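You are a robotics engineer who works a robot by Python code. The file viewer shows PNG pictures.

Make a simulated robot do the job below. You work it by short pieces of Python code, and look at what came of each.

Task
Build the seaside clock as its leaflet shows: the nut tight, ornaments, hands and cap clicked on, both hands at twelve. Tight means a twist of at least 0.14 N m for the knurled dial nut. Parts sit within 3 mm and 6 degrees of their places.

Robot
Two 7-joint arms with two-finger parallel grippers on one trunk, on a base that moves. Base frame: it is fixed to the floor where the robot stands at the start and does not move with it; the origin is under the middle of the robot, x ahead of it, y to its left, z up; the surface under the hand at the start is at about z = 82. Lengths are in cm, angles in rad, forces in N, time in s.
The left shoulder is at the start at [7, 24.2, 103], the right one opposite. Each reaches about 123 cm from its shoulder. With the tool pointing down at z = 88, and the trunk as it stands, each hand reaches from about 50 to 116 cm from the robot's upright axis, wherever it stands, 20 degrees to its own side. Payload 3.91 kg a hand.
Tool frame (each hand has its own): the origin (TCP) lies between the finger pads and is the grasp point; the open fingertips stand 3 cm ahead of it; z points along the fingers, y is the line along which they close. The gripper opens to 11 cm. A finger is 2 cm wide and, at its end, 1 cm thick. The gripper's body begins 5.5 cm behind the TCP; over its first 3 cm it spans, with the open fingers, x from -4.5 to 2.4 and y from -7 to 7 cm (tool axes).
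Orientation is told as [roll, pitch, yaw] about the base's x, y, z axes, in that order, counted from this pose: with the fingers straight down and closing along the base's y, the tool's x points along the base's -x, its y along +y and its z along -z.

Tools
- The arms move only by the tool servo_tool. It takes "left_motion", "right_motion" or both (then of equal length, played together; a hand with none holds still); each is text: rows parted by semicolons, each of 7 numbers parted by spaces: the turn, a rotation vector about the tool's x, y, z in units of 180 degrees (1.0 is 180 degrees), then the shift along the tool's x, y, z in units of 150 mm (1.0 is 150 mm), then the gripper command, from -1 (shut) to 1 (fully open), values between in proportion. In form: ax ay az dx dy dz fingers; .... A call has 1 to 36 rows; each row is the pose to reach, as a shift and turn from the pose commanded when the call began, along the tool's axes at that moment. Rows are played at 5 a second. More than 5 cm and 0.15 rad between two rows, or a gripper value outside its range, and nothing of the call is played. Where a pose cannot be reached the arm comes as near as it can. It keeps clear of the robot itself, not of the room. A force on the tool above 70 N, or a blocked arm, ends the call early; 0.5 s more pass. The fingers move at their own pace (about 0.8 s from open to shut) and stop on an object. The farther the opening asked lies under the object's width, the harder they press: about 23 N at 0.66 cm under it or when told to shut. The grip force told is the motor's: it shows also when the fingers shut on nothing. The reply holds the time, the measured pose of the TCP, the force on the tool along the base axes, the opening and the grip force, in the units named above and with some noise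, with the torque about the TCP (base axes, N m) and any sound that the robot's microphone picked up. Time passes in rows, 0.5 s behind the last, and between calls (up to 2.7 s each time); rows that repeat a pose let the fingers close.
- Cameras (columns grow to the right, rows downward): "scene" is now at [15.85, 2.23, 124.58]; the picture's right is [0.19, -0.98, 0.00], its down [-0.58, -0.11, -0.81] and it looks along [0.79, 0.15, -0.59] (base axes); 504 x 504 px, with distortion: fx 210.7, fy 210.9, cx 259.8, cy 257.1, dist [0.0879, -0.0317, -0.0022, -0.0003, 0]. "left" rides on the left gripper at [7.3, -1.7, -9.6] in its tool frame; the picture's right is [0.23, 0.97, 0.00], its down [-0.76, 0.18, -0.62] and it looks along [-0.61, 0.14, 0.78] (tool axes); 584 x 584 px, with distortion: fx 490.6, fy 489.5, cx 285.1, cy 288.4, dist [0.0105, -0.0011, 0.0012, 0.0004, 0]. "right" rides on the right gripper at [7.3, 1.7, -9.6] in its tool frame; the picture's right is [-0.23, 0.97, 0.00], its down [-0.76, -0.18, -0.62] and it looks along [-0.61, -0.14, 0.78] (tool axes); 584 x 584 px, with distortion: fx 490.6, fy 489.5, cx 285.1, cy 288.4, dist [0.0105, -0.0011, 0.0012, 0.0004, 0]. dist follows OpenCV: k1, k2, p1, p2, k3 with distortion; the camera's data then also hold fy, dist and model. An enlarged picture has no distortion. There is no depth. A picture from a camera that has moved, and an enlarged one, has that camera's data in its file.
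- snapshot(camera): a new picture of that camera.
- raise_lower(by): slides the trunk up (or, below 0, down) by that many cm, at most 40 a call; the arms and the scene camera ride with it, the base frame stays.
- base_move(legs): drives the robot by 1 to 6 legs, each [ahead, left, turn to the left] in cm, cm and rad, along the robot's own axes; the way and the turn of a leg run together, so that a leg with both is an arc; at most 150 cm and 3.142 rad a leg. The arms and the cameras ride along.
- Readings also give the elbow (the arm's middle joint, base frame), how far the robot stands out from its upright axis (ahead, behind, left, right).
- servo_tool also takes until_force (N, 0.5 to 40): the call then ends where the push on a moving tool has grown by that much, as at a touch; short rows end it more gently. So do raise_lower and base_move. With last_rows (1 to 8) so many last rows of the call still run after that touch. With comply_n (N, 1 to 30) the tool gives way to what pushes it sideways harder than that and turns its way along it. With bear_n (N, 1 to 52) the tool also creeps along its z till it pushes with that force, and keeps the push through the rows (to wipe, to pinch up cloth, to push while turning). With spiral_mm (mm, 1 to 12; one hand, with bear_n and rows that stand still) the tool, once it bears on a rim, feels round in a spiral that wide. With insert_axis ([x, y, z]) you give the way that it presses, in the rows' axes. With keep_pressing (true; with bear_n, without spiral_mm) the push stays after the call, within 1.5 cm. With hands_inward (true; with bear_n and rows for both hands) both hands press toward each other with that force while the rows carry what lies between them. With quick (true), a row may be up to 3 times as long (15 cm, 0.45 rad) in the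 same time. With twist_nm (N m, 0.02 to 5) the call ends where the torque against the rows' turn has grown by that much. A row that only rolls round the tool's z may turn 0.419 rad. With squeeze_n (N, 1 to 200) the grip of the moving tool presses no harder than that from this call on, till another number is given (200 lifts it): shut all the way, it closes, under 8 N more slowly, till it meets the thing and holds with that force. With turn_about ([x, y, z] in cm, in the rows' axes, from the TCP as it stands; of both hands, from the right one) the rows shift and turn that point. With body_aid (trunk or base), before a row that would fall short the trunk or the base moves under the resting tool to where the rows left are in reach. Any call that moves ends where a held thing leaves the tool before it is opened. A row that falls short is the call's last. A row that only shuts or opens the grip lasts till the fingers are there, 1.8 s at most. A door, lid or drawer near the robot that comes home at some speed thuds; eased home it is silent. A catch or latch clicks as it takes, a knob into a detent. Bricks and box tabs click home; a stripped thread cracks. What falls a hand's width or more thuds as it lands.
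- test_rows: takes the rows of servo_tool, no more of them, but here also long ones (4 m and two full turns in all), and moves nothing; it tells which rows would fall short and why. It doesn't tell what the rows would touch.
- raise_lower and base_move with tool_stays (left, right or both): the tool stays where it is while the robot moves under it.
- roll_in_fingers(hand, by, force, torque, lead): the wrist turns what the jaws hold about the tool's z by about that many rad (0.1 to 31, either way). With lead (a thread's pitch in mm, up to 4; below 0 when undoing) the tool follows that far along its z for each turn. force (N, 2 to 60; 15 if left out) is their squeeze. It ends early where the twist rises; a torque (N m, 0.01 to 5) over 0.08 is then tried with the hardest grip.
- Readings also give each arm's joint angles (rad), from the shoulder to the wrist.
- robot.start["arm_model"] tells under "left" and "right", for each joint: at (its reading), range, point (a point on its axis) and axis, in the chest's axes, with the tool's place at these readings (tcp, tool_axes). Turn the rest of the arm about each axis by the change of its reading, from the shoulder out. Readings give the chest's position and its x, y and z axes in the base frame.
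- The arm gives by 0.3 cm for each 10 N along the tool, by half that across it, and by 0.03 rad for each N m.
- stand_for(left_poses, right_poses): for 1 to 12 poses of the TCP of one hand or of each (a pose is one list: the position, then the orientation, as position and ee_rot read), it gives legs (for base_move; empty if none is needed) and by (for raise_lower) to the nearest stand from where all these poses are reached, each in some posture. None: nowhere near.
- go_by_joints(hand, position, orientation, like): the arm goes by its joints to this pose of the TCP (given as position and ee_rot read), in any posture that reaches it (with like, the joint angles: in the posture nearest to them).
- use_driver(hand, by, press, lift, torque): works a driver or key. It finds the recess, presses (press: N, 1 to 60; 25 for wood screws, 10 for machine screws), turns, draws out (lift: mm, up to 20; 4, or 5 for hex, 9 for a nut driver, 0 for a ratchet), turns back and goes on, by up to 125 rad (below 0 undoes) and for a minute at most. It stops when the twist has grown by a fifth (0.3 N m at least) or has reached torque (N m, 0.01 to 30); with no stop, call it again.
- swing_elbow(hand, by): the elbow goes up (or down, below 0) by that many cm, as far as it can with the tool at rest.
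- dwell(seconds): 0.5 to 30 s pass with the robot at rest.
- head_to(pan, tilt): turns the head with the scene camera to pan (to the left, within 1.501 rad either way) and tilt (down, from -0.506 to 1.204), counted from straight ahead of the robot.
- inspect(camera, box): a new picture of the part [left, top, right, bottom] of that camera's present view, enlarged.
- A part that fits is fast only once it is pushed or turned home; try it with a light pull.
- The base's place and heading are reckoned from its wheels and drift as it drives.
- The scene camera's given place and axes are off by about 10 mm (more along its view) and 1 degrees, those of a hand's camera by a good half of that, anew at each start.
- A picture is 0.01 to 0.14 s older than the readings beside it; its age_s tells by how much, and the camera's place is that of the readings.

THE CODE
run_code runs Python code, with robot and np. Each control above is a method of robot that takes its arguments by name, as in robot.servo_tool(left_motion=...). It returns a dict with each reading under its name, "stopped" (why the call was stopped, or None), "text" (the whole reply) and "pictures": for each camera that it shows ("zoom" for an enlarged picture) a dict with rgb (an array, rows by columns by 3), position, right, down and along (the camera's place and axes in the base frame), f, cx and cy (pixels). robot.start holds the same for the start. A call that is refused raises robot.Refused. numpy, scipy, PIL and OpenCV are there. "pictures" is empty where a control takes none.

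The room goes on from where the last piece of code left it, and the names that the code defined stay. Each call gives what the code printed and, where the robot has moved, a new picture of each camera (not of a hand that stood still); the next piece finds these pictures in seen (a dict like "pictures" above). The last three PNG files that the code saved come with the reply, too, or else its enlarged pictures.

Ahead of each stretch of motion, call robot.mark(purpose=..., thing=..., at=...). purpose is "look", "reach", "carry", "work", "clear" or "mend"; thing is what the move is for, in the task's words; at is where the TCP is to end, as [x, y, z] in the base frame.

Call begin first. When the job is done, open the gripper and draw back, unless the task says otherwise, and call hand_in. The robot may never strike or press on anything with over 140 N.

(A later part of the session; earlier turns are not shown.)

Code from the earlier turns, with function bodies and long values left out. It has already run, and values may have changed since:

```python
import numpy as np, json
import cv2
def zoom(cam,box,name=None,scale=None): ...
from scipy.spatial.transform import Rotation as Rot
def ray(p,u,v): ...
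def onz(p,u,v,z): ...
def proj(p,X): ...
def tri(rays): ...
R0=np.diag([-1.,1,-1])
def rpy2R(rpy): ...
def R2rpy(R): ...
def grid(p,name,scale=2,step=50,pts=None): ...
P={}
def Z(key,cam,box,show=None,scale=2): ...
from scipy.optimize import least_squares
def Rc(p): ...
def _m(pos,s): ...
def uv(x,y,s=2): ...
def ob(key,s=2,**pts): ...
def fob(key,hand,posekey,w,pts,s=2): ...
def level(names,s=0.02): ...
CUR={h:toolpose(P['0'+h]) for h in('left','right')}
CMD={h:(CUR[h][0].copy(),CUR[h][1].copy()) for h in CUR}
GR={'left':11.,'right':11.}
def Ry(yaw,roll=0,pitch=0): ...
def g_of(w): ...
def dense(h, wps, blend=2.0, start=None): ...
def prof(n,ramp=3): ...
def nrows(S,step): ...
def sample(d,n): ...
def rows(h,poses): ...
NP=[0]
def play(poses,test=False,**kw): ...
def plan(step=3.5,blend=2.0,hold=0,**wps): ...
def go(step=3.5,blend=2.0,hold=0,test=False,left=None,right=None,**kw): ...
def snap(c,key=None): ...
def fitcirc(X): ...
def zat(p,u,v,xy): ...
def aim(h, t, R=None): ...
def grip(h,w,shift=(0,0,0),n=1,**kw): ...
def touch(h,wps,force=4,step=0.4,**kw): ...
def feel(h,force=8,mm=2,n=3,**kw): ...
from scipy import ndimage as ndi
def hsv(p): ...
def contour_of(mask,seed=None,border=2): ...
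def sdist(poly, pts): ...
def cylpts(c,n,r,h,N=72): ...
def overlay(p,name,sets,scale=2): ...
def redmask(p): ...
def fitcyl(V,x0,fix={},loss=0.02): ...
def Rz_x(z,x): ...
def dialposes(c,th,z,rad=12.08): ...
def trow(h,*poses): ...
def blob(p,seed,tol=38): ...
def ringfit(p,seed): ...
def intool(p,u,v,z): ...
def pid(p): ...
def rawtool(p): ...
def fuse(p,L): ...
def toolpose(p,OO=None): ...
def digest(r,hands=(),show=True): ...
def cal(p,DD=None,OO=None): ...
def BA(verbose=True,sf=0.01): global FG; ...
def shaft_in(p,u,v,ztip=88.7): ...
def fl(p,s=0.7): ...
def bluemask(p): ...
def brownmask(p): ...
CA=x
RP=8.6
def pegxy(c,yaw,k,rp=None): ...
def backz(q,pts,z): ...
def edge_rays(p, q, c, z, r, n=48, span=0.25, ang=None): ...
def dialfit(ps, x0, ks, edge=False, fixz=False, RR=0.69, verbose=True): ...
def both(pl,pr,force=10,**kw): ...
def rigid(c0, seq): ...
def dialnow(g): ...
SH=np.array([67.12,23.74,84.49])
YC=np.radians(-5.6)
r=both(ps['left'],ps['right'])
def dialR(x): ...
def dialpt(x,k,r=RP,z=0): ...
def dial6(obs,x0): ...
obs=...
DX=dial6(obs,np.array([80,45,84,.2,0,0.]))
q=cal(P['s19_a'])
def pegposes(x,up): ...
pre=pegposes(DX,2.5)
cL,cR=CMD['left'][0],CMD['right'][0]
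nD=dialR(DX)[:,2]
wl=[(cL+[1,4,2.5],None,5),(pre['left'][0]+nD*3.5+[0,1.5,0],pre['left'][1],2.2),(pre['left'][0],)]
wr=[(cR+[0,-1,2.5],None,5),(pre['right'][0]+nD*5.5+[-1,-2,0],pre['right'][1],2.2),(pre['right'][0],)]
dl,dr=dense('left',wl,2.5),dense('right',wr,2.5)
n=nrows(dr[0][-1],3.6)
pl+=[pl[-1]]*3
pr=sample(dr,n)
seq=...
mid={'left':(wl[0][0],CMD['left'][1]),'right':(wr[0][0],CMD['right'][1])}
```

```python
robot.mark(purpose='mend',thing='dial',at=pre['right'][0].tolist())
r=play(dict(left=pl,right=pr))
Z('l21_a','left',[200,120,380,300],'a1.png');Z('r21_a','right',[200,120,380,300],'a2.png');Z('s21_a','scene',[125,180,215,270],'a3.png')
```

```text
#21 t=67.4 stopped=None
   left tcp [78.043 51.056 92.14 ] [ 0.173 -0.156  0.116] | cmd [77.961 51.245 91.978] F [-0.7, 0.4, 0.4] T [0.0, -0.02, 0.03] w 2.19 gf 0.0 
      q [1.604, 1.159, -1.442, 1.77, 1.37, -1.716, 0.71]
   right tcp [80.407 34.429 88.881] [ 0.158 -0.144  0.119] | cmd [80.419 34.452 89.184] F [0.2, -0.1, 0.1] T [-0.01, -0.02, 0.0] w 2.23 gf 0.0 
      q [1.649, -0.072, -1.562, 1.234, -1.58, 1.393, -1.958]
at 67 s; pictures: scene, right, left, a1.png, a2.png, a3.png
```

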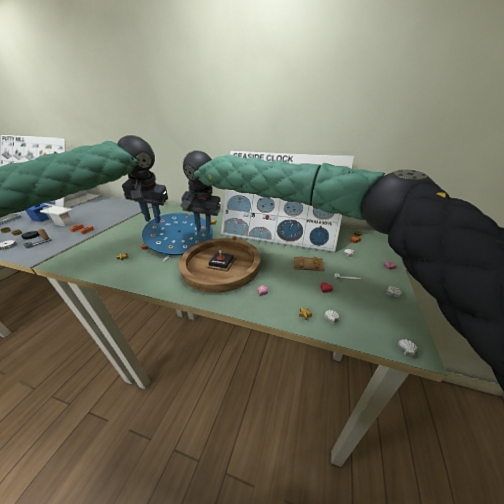

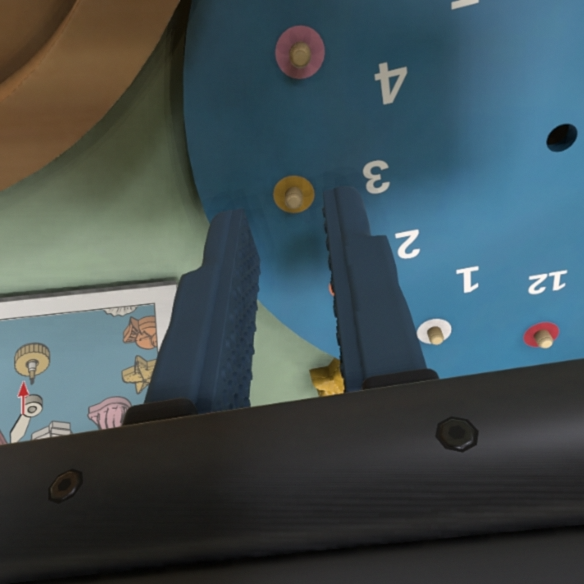

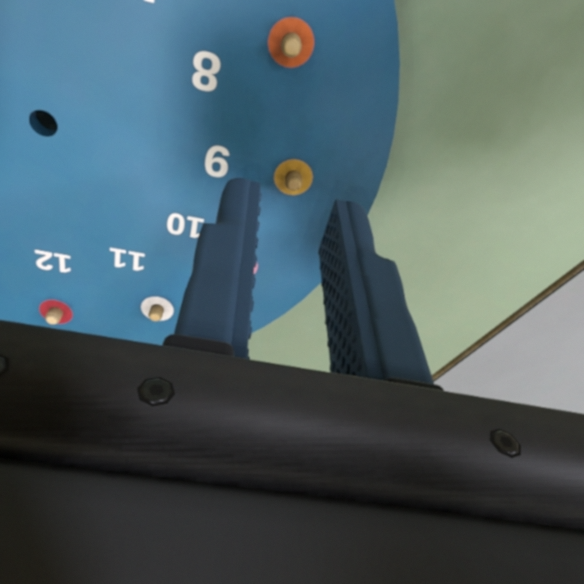

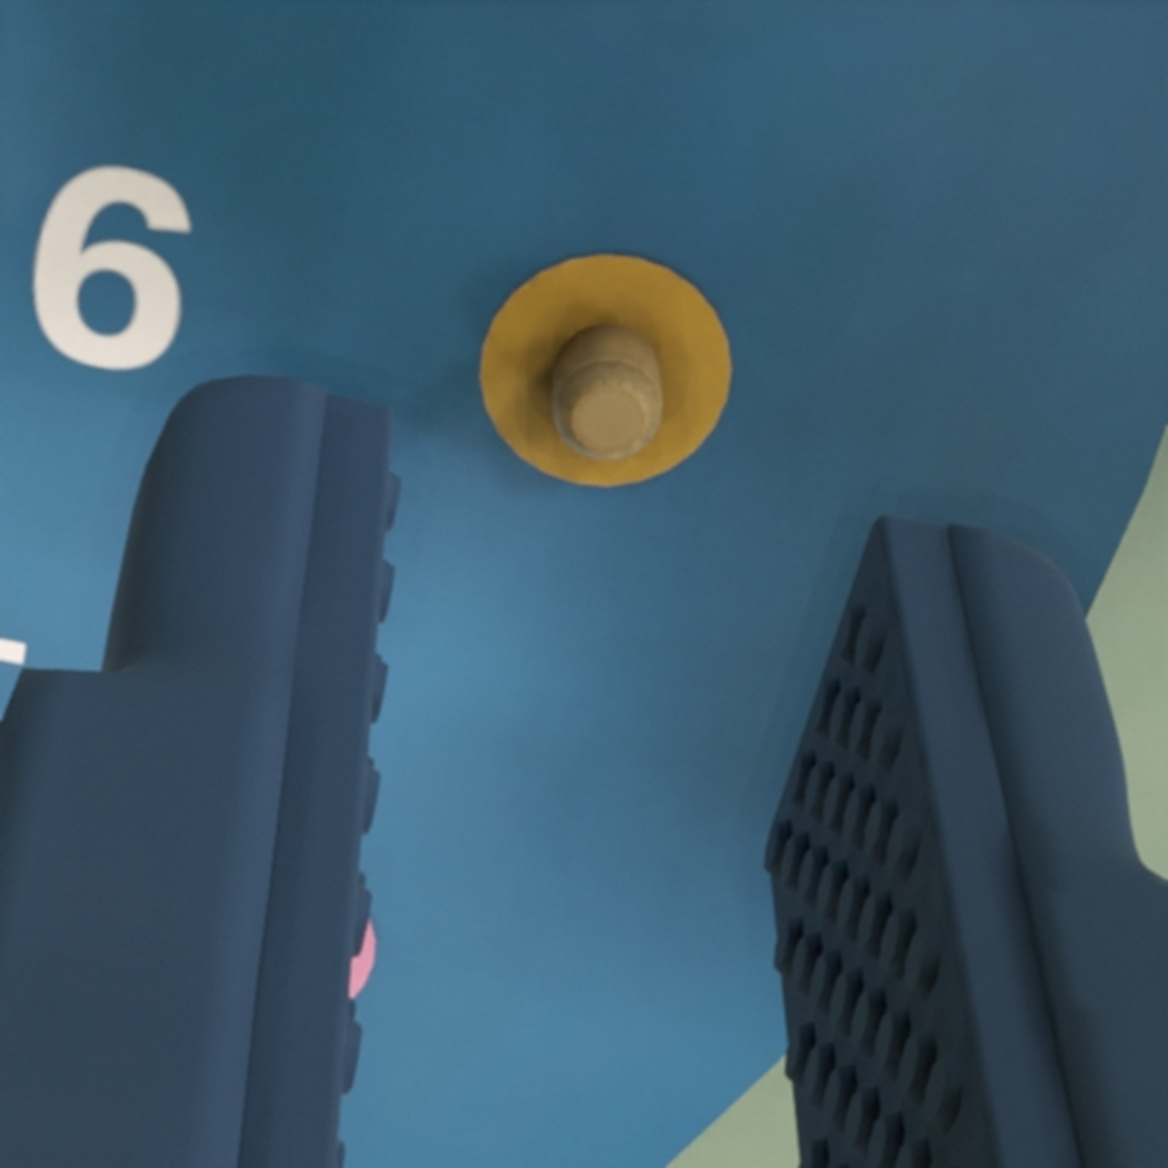

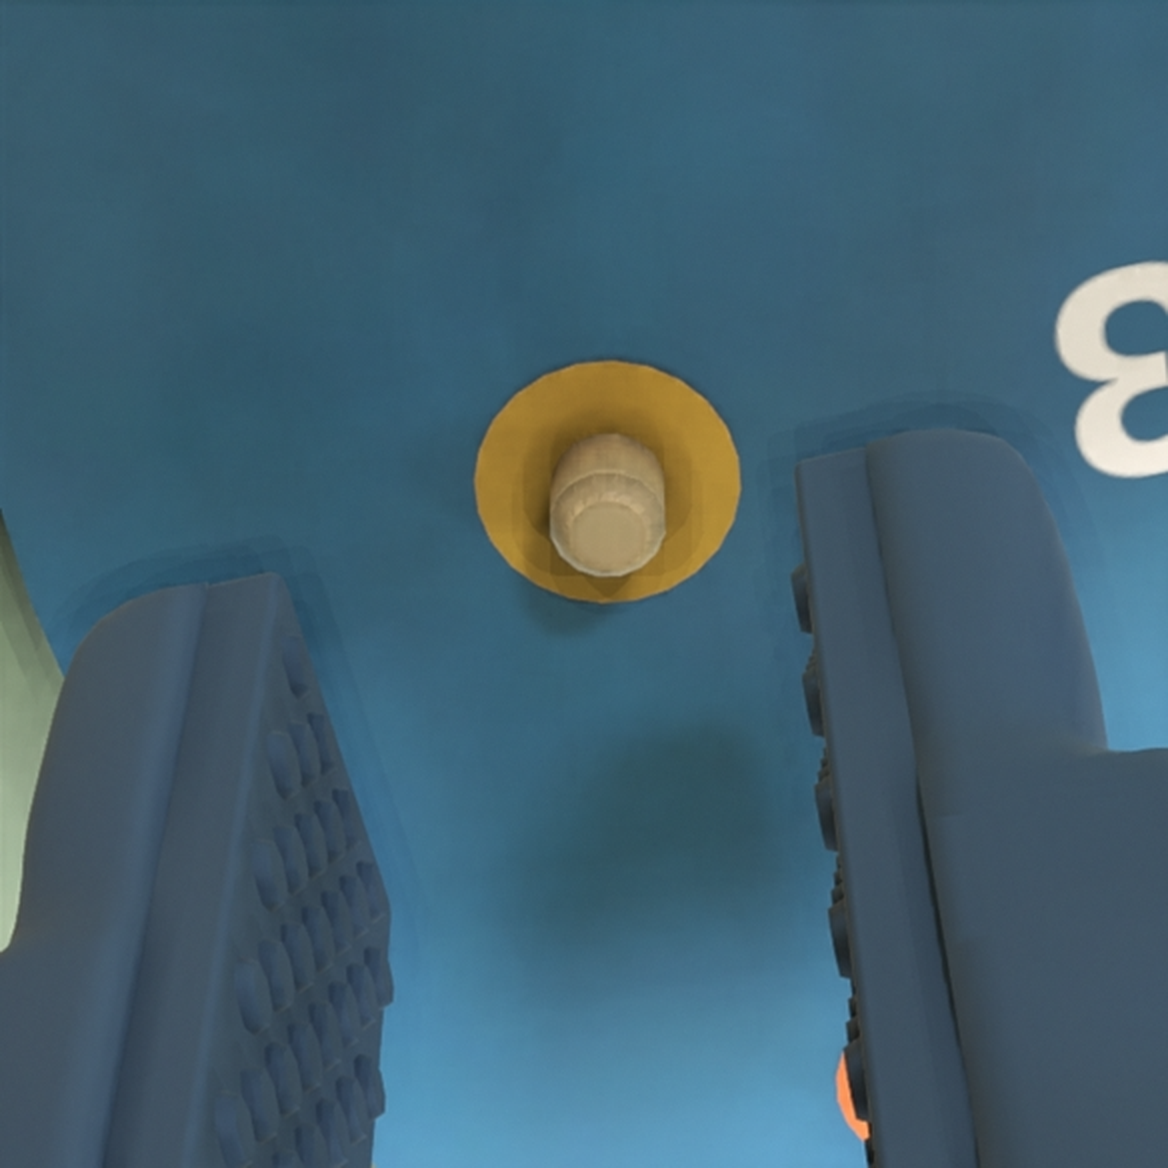

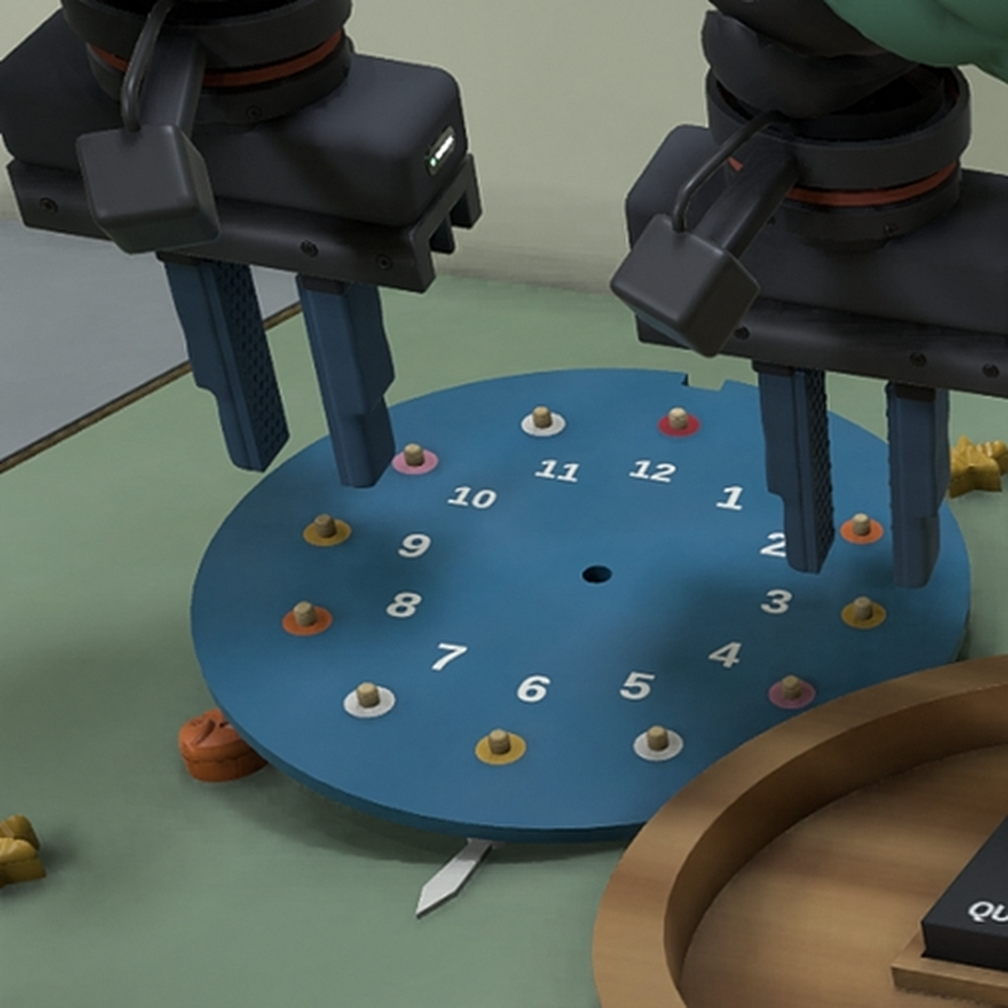

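```python
def edges3(f,q,c,Rd,r,n,span,sgn,thr=20):
    th=np.linspace(0,2*np.pi,n,endpoint=False);rr=np.linspace(r-span,r+span,41);out=[]
    for a in th:
        X=c+np.outer(rr,Rd@[np.cos(a),np.sin(a),0]);
        if ((X-q['position'])@q['along']).min()<1: continue
        u=proj(q,X)
        if u.min()<2 or u.max()>f.shape[0]-3: continue
        v=np.stack([ndi.map_coordinates(f[...,k],[u[:,1],u[:,0]],order=1) for k in range(3)],1)
        b=v[:,2]-v[:,0];g=np.gradient(b)*sgn;i=int(np.argmax(g))
        if 2<i<38 and sgn*(b[-3:].mean()-b[:3].mean())>thr and g[i]>0:
            idx=np.arange(max(i-4,0),min(i+5,41));w=np.clip(g[idx],0,None)**2;j=(idx*w).sum()/w.sum()
            out.append([np.interp(j,np.arange(41),u[:,k]) for k in range(2)])
    return np.array(out).reshape(-1,2)
def rays_of(q,pts):
    pts=np.asarray(pts,float)
    if q.get('dist') is not None:
        K=np.array([[q['f'],0,q['cx']],[0,q['fy'],q['cy']],[0,0,1]]);xy=cv2.undistortPoints(pts.reshape(-1,1,2),K,np.array(q['dist'])).reshape(-1,2)
    else: xy=(pts-[q['cx'],q['cy']])/[q['f'],q['fy']]
    return q['along']+xy[:,:1]*q['right']+xy[:,1:]*q['down']
def dial6fit(ps,x0,ks,tilt=0.05,zs=10,verbose=True,edge=False,spans=(0.4,0.18)):
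    x0=np.array(x0,float);x=x0.copy()
    for span in spans:
        dat=[];Rd=dialR(x)
        for p in ps:
            q=cal(p);f=fl(p,0.6)
            for k in ks:
                e=edges3(f,q,dialpt(x,k),Rd,0.7+(0.08 if span>.3 else 0),48,span,1)
                if len(e)>=16: dat.append((q['position'],k,rays_of(q,e)))
            if edge:
                e=edges3(f,q,x[:3],Rd,11.77,360,span+.05,-1)
                if len(e)>10: dat.append((q['position'],None,rays_of(q,e)))
        if not dat: print('no rings');return None
        def fun(y):
            n=dialR(y)[:,2];r=[]
            for o,k,d in dat:
                X=o+d*(((y[:3]-o)@n)/(d@n))[:,None]
                r.append(np.linalg.norm(X-(y[:3] if k is None else dialpt(y,k)),axis=1)-(11.77 if k is None else 0.7))
            return np.concatenate(r)
        def full(y): return np.r_[fun(y),(y[4:6]-x0[4:6])*0.02/tilt,(y[2]-x0[2])*0.02/zs]
        def rho(z):
            c=np.ones_like(z);m=np.arange(len(z))<len(z)-3
            return np.stack([np.where(m,np.log1p(z),z),np.where(m,1/(1+z),1),np.where(m,-1/(1+z)**2,0)])
        s=least_squares(full,x,loss=rho,f_scale=0.015);x=s.x
    if verbose: print('dial',x[:3],'yaw',np.degrees(x[3]).round(2),'tilt',x[4:],'med',np.median(abs(s.fun)).round(4),[(k,len(d)) for o,k,d in dat])
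    return x
REL={}
for h,k,ks in(('left',9,[8,9,11,0]),('right',3,[0,1,3,4])):
    x=dial6fit([P['21'+h]],DX,ks,edge=True);t,R=CUR[h];REL[h]=(R.T@(dialpt(x,k)-t),Rot.from_matrix(R.T@dialR(x)@R0).as_rotvec());print(h,REL[h])
    if h=='right':
        q=cal(P['r21_a']);n=dialR(x)[:,2];top=tri([ray(q,*uv(607,533)),(dialpt(x,3),n)]);print('peg height',(top[0]-dialpt(x,3))@n,top[1])
```

```text
dial [79.897 43.808 85.194] yaw 7.42 tilt [ 0.176 -0.13 ] med 0.0072 [(8, 48), (9, 48), (11, 48), (0, 48), (None, 60)]
left (array([0.095, 0.088, 5.753]), array([ 0.014,  0.006, -0.001]))
dial [79.853 43.846 85.228] yaw 7.5 tilt [ 0.181 -0.127] med 0.0065 [(0, 45), (1, 48), (3, 48), (4, 48), (None, 63)]
right (array([-0.04 ,  0.117,  5.181]), array([-0.006, -0.005, -0.   ]))
peg height 0.5437686503064154 [0.006, 0.006]
at 67 s; pictures: none, as the robot has not moved
```

```python
def relmove(h,d,rv=None):
    t,R=CMD[h];Rm=CUR[h][1]
    return t+Rm@np.array(d),(R if rv is None else R@Rot.from_rotvec(rv).as_matrix())
W={}
for h in REL:
    e,rv=REL[h];a,Ra=relmove(h,e-[0,0,3.06],rv);W[h]=[(a,Ra,1.6)]
ps={h:sample(dense(h,W[h]),7) for h in W}
r=play(ps,until_force=4)
for h,k,ks in(('left',9,[8,9,11,0]),('right',3,[0,1,3,4])):
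    x=dial6fit([P['%d%s'%(NP[0],h)]],DX,ks,edge=True);t,R=CUR[h];REL[h]=(R.T@(dialpt(x,k)-t),Rot.from_matrix(R.T@dialR(x)@R0).as_rotvec());print(h,REL[h])
```

```text
#22 t=69.6 stopped=None
   left tcp [78.126 51.697 89.476] [ 0.16  -0.153  0.115] | cmd [78.211 51.828 89.357] F [-0.3, -0.3, -0.3] T [0.0, -0.01, 0.03] w 1.6 gf 0.0 
      q [1.569, 1.169, -1.443, 1.766, 1.361, -1.676, 0.698]
   right tcp [80.819 34.937 86.765] [ 0.162 -0.145  0.119] | cmd [80.702 34.939 87.135] F [0.4, 0.6, -0.3] T [-0.01, 0.02, 0.01] w 1.63 gf 0.1 
      q [1.628, -0.082, -1.574, 1.218, -1.595, 1.37, -1.963]
dial [79.928 43.742 85.181] yaw 7.5 tilt [ 0.175 -0.13 ] med 0.005 [(8, 48), (9, 47), (None, 50)]
left (array([-0.181, -0.105,  3.047]), array([ 0.002,  0.003, -0.004]))
dial [79.98  43.791 85.131] yaw 7.45 tilt [ 0.177 -0.126] med 0.0049 [(1, 46), (3, 48), (4, 48), (None, 56)]
right (array([ 0.025, -0.093,  3.045]), array([ 0.002, -0.003,  0.   ]))
at 70 s; pictures: scene, right, left
```

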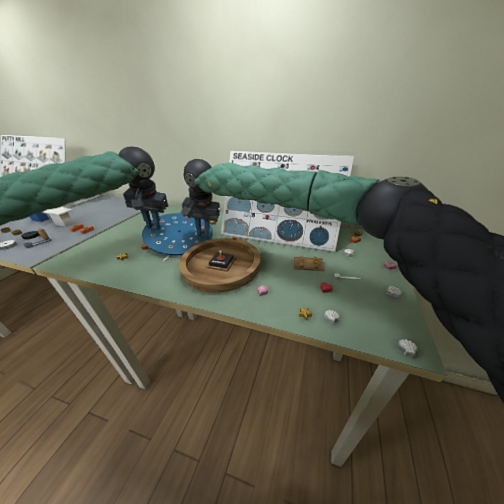

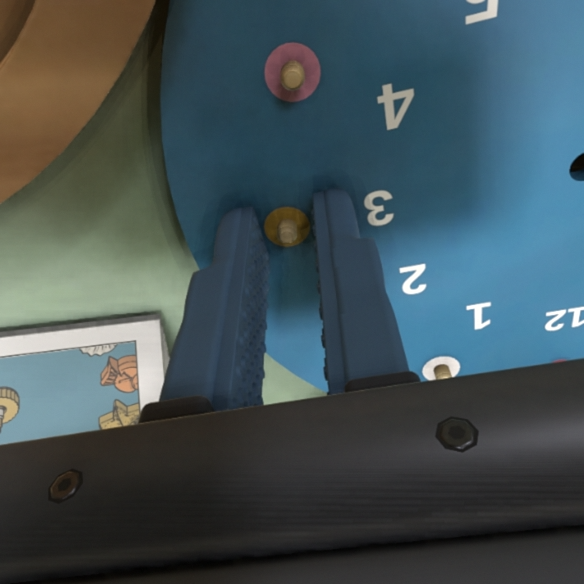

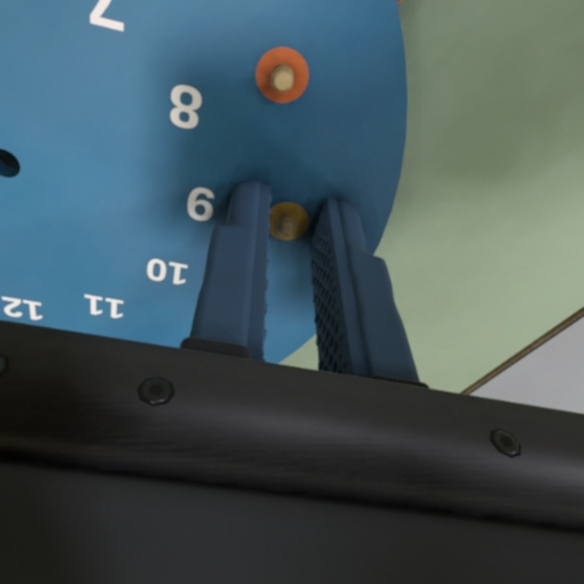

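```python
ps={}
for h in REL:
    e,rv=REL[h];a,Ra=relmove(h,[e[0]*.6,e[1]*.7,0]);ps[h]=[(a,Ra,0)]*5
r=play(ps,squeeze_n=200)
def dialboth(g,edge=True,tilt=0.05):
    o={}
    for h,k,ks in(('left',9,[8,9,10,11,7]),('right',3,[1,2,3,4,5])):
        x=dial6fit([P['%d%s'%(NP[0],h)]],g,ks,edge=edge,tilt=tilt);t,R=CUR[h];o[h]=x
        if x is not None: print(h,R.T@(dialpt(x,k)-t),Rot.from_matrix(R.T@dialR(x)@R0).as_rotvec())
    return o
o=dialboth(DX)
Z('l23_a','left',[220,150,360,290],'a1.png');Z('r23_a','right',[220,150,360,290],'a2.png')
```

```text
#23 t=70.7 stopped=None
   left tcp [78.268 51.815 89.384] [ 0.16  -0.151  0.113] | cmd [78.328 51.769 89.362] F [0.0, -3.1, -0.4] T [-0.04, 0.01, -0.02] w 0.52 gf 22.6 
      q [1.567, 1.168, -1.443, 1.763, 1.363, -1.676, 0.696]
   right tcp [80.76  34.951 86.833] [ 0.163 -0.152  0.119] | cmd [80.696 34.873 87.123] F [-0.5, 1.3, 0.1] T [0.07, 0.04, -0.05] w 0.54 gf 23.1 
      q [1.63, -0.079, -1.576, 1.227, -1.6, 1.365, -1.957]
dial [79.885 43.918 85.075] yaw 7.37 tilt [ 0.177 -0.131] med 0.0042 [(8, 48), (10, 16), (None, 44)]
left [-0.03  -0.022  3.025] [-0.001 -0.001 -0.004]
dial [79.898 43.894 85.212] yaw 7.5 tilt [ 0.177 -0.125] med 0.0045 [(1, 48), (4, 48), (None, 47)]
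right [ 0.049 -0.002  3.044] [0.003 0.006 0.001]
at 71 s; pictures: scene, right, left, a1.png, a2.png
```

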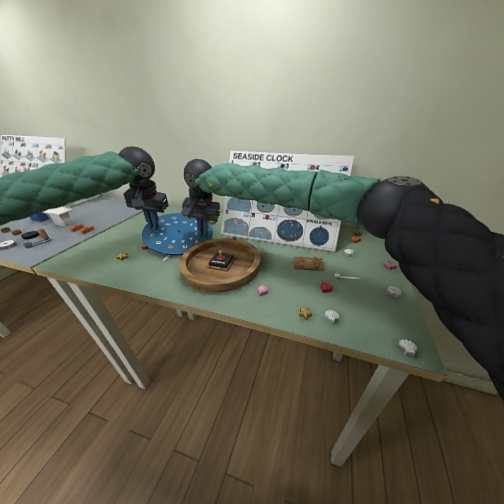

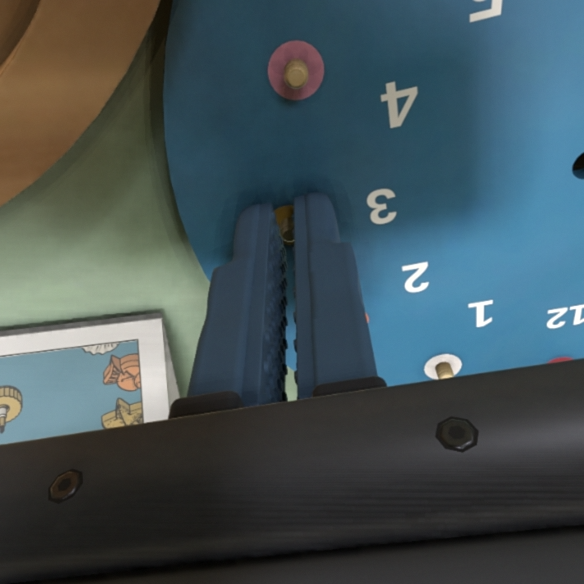

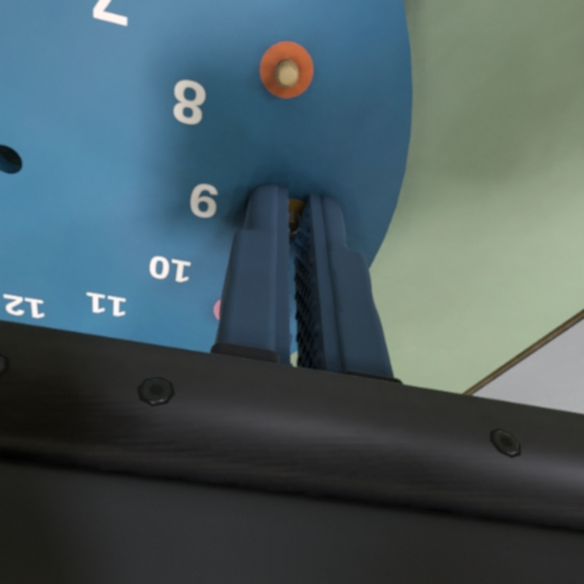

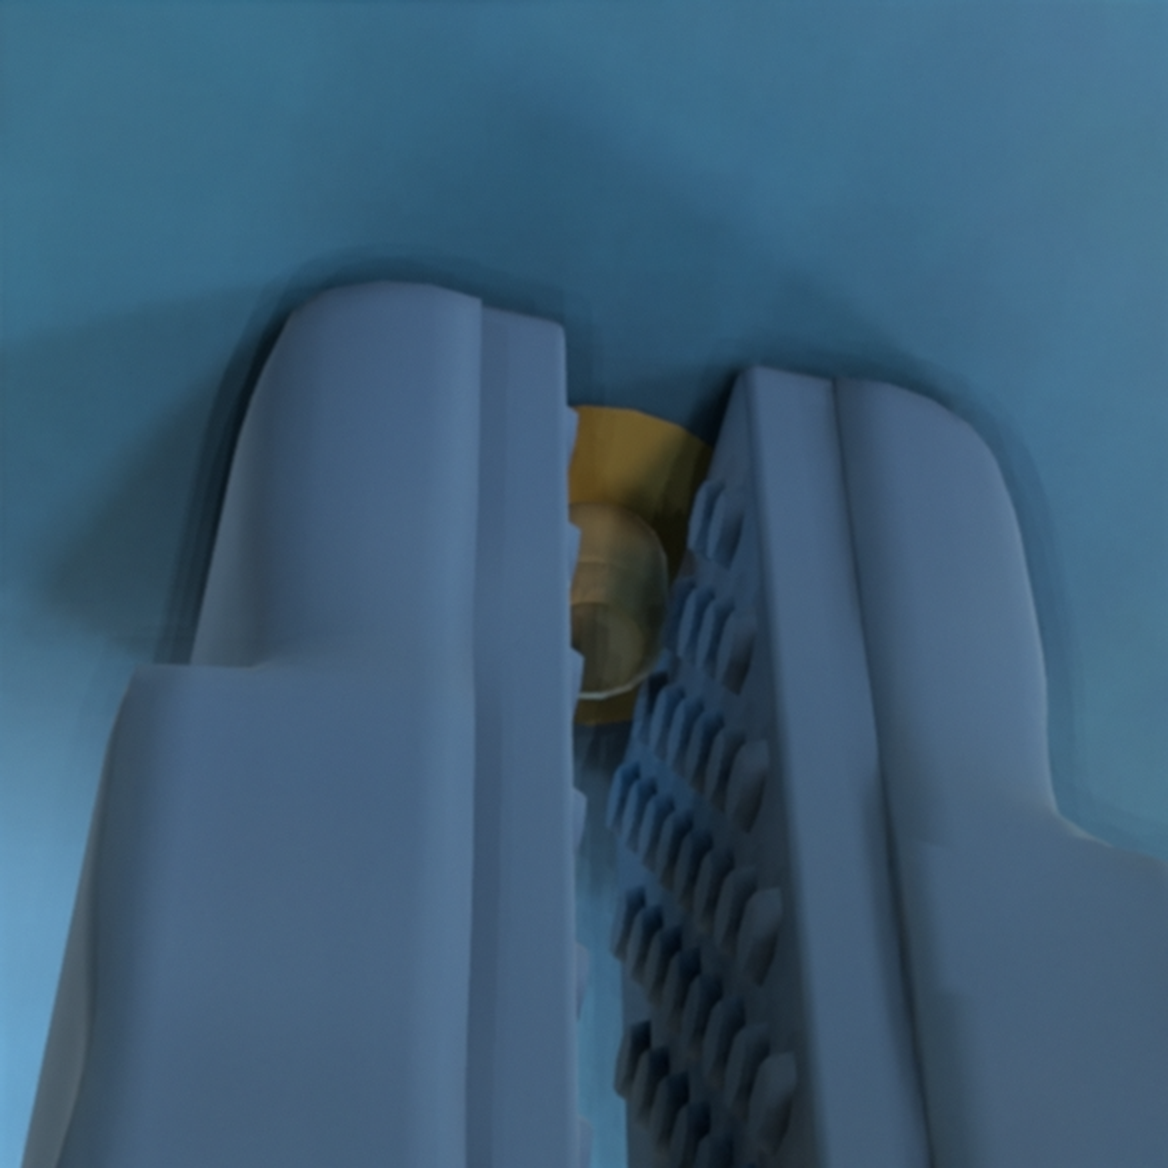

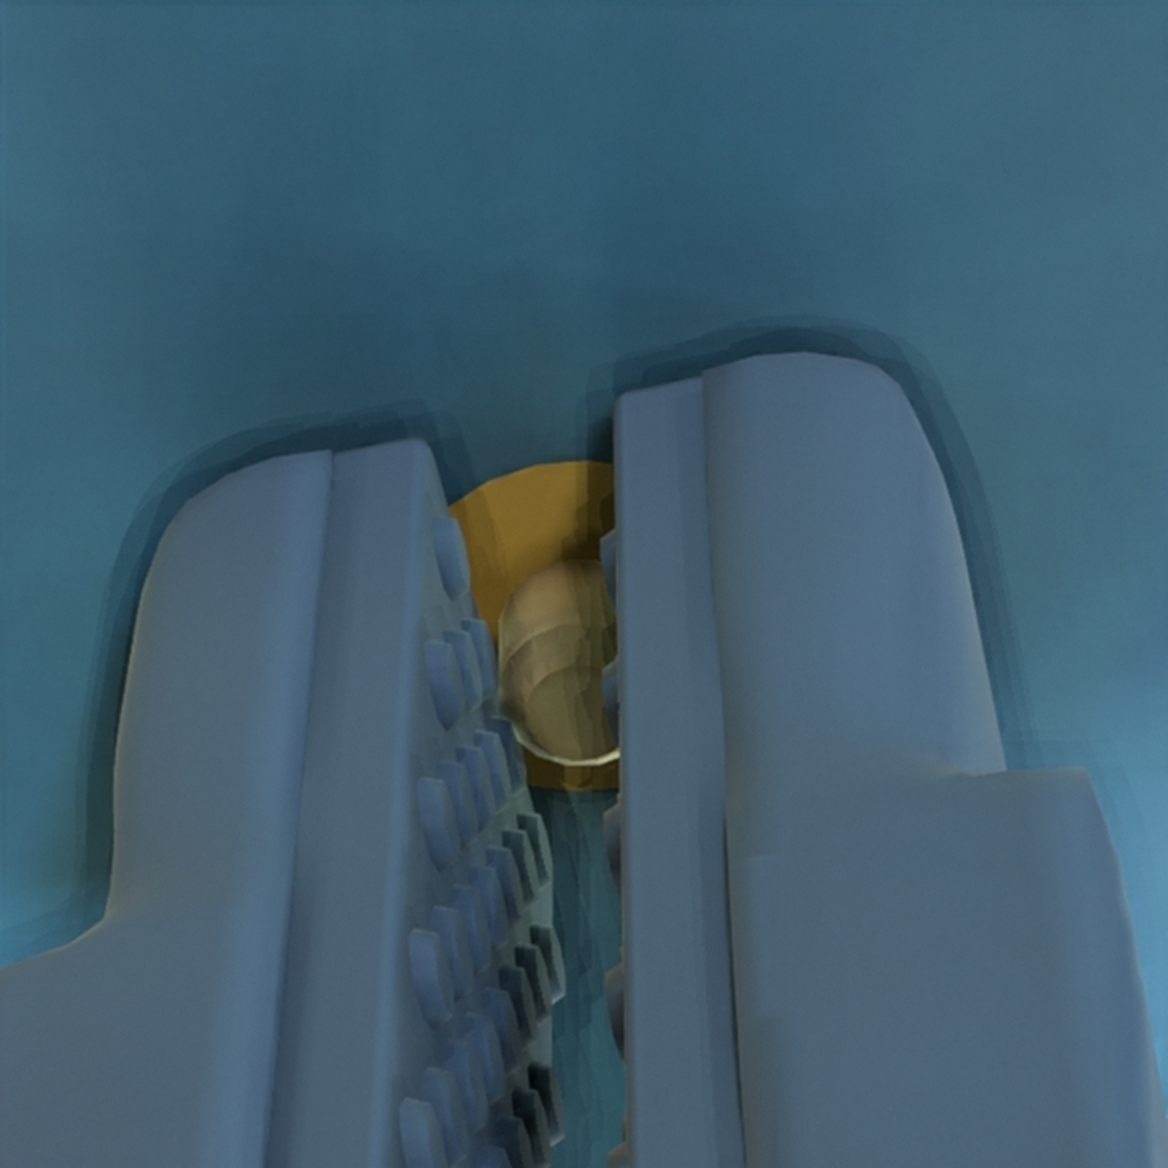

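```python
def carry(x0,path):
    # path: list of dial poses; both hands ride rigidly with the dial
    out={};Ra=dialR(x0)
    for h in('left','right'):
        t,R=CMD[h];pm=CUR[h][0];out[h]=[]
        for x in path:
            Q=dialR(x)@Ra.T;out[h].append((t+(x[:3]+Q@(pm-x0[:3]))-pm,Q@R,GR[h]))
    return out
x0=(o['left']+o['right'])/2
x1=np.r_[80.0,44.2,88.0,x0[3],0,0]
ps=carry(x0,[x0+(x1-x0)*u for u in prof(12)])
robot.mark(purpose='carry',thing='dial',at=[66.3,15.2,88.5])
r=play(ps)
o=dialboth(x1)
```

```text
#24 t=73.5 stopped=None
   left tcp [78.914 52.709 91.044] [ 0.004 -0.004  0.125] | cmd [78.898 52.702 90.935] F [0.3, 2.5, -0.3] T [0.02, 0.01, -0.03] w 0.52 gf 23.0 
      q [1.564, 1.145, -1.398, 1.639, 1.564, -1.73, 0.616]
   right tcp [81.193 35.734 91.035] [-0.003 -0.004  0.13 ] | cmd [81.113 35.594 91.402] F [0.6, -2.2, -0.4] T [-0.07, -0.03, 0.01] w 0.54 gf 22.8 
      q [1.688, -0.192, -1.569, 1.019, -1.475, 1.606, -2.059]
dial [80.006 44.17  87.914] yaw 7.03 tilt [ 0.013 -0.003] med 0.0054 [(8, 48), (9, 18), (10, 16), (None, 44)]
left [-0.028 -0.022  3.024] [-0.008 -0.001  0.002]
dial [80.101 44.253 88.044] yaw 7.09 tilt [0.008 0.002] med 0.0053 [(1, 46), (4, 48), (None, 47)]
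right [ 0.044 -0.003  3.064] [-0.011  0.004  0.007]
at 73 s; pictures: scene, right, left
```

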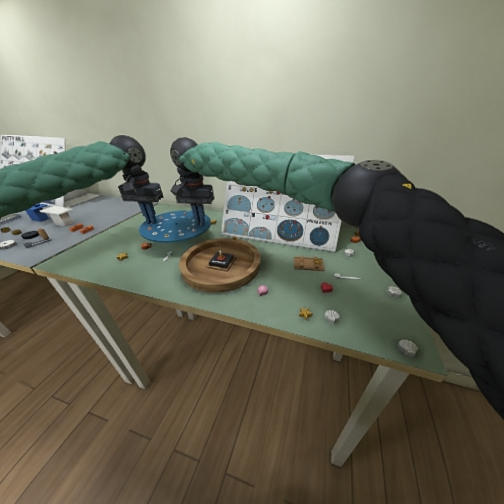

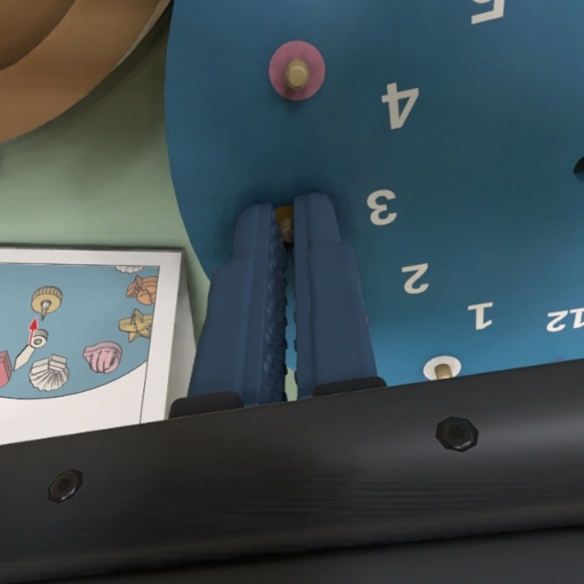

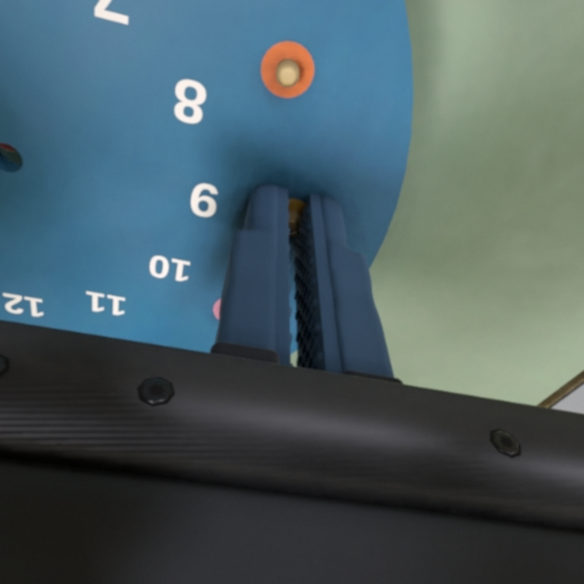

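```python
x0=(o['left']+o['right'])/2;x0[4:]=0
xe=np.r_[SH[:2],90.2,YC,0,0]
xm=x0+(xe-x0)*0.45;xm[2]=90.3
ps=carry(x0,[np.r_[(x0+(xm-x0)*u)[:2],x0[2]+(xm[2]-x0[2])*min(1,u*1.25),(x0+(xm-x0)*u)[3:]] for u in prof(16,4)])
r=play(ps);o=dialboth(xm)
def slip(o):
    return [(CUR[h][1].T@(dialpt(o[h],k)-CUR[h][0]))[2]-3 for h,k in(('left',9),('right',3))]
if all(v is not None for v in o.values()) and max(slip(o))<0.13 and min(r['left_grip_width'],r['right_grip_width'])>0.48:
    x0=(o['left']+o['right'])/2;x0[4:]=0
    r=play(carry(x0,[x0+(xe-x0)*u for u in prof(19,4)]));o=dialboth(xe)
    Z('s26_a','scene',[165,195,275,305],'a1.png')
```

```text
#25 t=76.9 stopped=None
   left tcp [74.043 43.527 93.401] [-0.001  0.005  0.027] | cmd [73.927 43.561 93.256] F [-0.1, 3.8, -0.3] T [0.06, 0.05, -0.03] w 0.52 gf 23.4 
      q [1.592, 1.138, -1.393, 1.831, 1.623, -1.756, 0.728]
   right tcp [74.597 26.461 93.459] [-0.001 -0.     0.028] | cmd [74.446 26.311 93.723] F [0.7, -3.4, -1.8] T [-0.09, -0.02, -0.01] w 0.51 gf 22.7 
      q [1.717, 0.033, -1.552, 1.414, -1.438, 1.614, -1.785]
dial [74.305 34.904 90.386] yaw 1.63 tilt [-0.002 -0.   ] med 0.0045 [(8, 48), (9, 19), (10, 16), (None, 45)]
left [-0.032 -0.024  3.03 ] [ 0.001 -0.005 -0.001]
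dial [74.303 35.038 90.346] yaw 1.68 tilt [-0.005  0.002] med 0.0042 [(1, 48), (4, 48), (None, 46)]
right [ 0.043 -0.014  3.074] [ 0.003  0.003 -0.001]
#26 t=81.3 stopped=None
   left tcp [68.019 32.279 93.112] [ 0.004  0.009 -0.096] | cmd [67.826 32.295 93.09 ] F [-0.2, 1.2, 0.1] T [0.0, -0.01, 0.0] w 0.52 gf 23.2 
      q [1.6, 1.073, -1.396, 2.026, 1.667, -1.749, 0.867]
   right tcp [66.264 15.193 93.499] [-0.     0.003 -0.092] | cmd [66.185 15.111 93.557] F [-0.7, -1.1, -0.3] T [-0.01, 0.0, 0.02] w 0.51 gf 23.6 
      q [1.733, 0.267, -1.546, 1.791, -1.41, 1.597, -1.52]
dial [67.12  23.707 90.277] yaw -5.98 tilt [-0.023  0.007] med 0.0047 [(8, 48), (9, 16), (10, 17), (None, 44)]
left [-0.026 -0.033  3.038] [ 0.027 -0.004  0.009]
dial [67.109 23.733 90.194] yaw -5.9 tilt [-0.022  0.009] med 0.005 [(1, 48), (4, 48), (None, 46)]
right [ 0.027 -0.016  3.109] [0.023 0.004 0.011]
at 81 s; pictures: scene, right, left, a1.png
```

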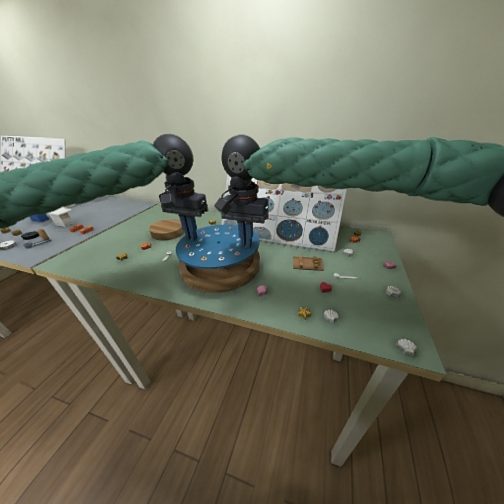

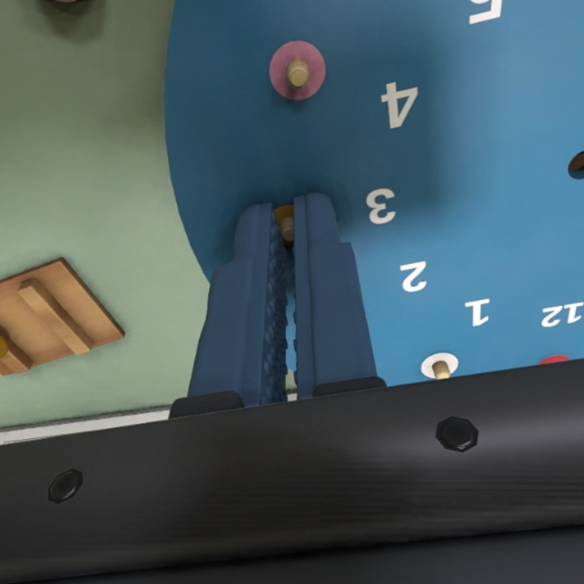

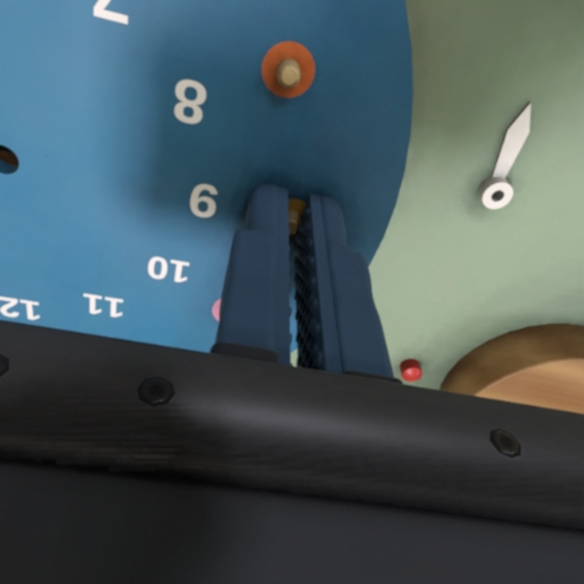

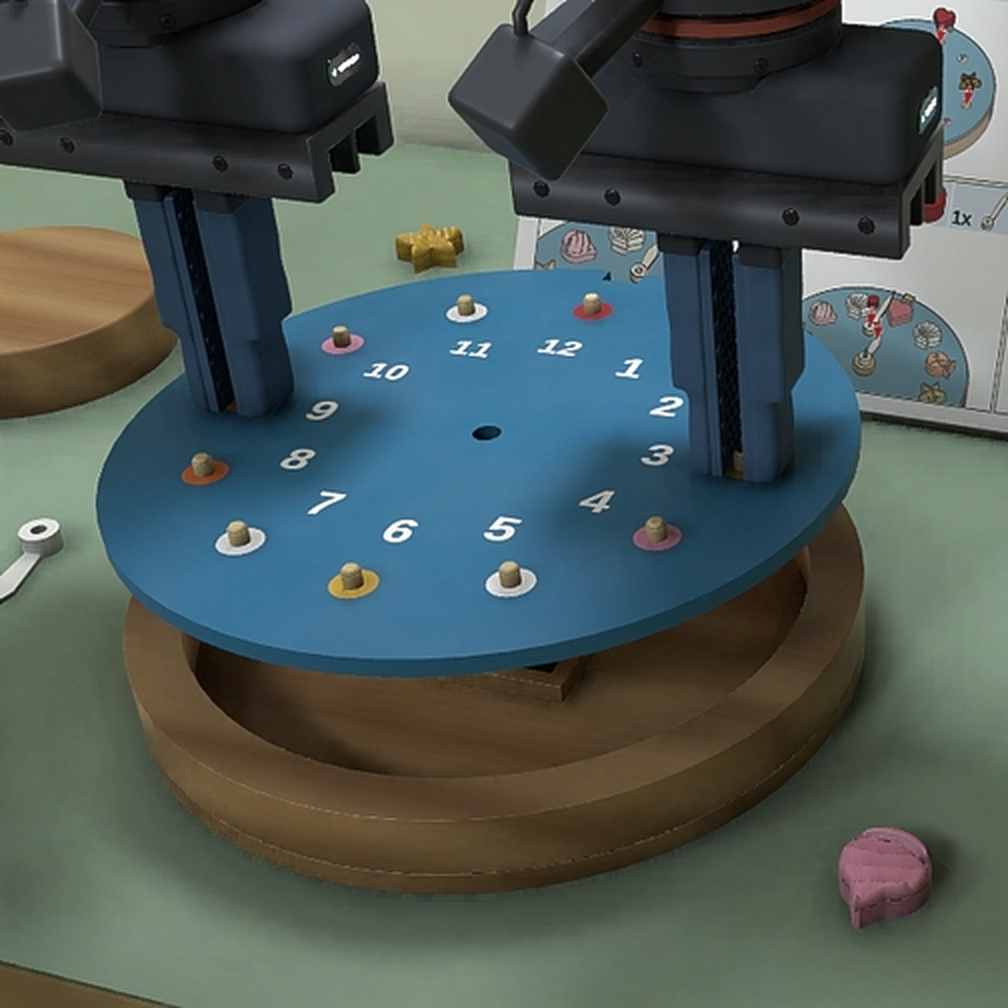

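```python
x0=(o['left']+o['right'])/2
def carry_z(x0,path):
    # the hands keep their orientation apart from the turn about z
    out=carry(x0,path)
    for h in out: out[h]=[(t,Rot.from_rotvec([0,0,x[3]-x0[3]]).as_matrix()@CMD[h][1],w) for (t,R,w),x in zip(out[h],path)]
    return out
xe=np.r_[SH[:2],87.4,YC,0,x0[5]]
path=[np.r_[x0[:2]+(xe[:2]-x0[:2])*min(1,3*u),x0[2]+(xe[2]-x0[2])*u,x0[3:]+(xe[3:]-x0[3:])*min(1,2*u)] for u in prof(8)]
offs={h:CMD[h][0]-CUR[h][0] for h in CMD}
r=play(carry_z(x0,path),until_force=4)
if r['stopped']:
    for h in CMD: CMD[h]=(CUR[h][0]+offs[h],CMD[h][1])
xe[2]=CUR['left'][0][2]-3.04;o=dialboth(xe)
Z('s27_a','scene',[203,238,235,270],'a1.png');Z('l27_a','left',[0,120,100,220],'a2.png');Z('r27_a','right',[484,120,584,220],'a3.png')
```

```text
#27 t=83.4 stopped=None
   left tcp [67.771 32.211 90.399] [ 0.005  0.001 -0.098] | cmd [67.781 32.253 90.446] F [0.5, 2.7, -0.6] T [0.08, 0.01, 0.02] w 0.52 gf 23.3 
      q [1.564, 1.082, -1.405, 2.046, 1.628, -1.716, 0.869]
   right tcp [66.115 15.173 90.538] [-0.002 -0.006 -0.092] | cmd [66.24  15.055 90.528] F [-1.3, -3.0, -1.3] T [-0.07, 0.0, 0.01] w 0.51 gf 22.9 
      q [1.705, 0.267, -1.571, 1.806, -1.452, 1.573, -1.51]
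dial [66.915 23.645 87.389] yaw -5.84 tilt [-0.004  0.002] med 0.0053 [(8, 48), (9, 16), (10, 16), (None, 44)]
left [-0.024 -0.025  3.046] [0.009 0.    0.004]
dial [66.958 23.721 87.423] yaw -5.71 tilt [-0.001  0.002] med 0.004 [(1, 48), (4, 48), (None, 47)]
right [ 0.03  -0.005  3.106] [-0.001  0.008  0.008]
at 83 s; pictures: scene, right, left, a1.png, a2.png, a3.png
```

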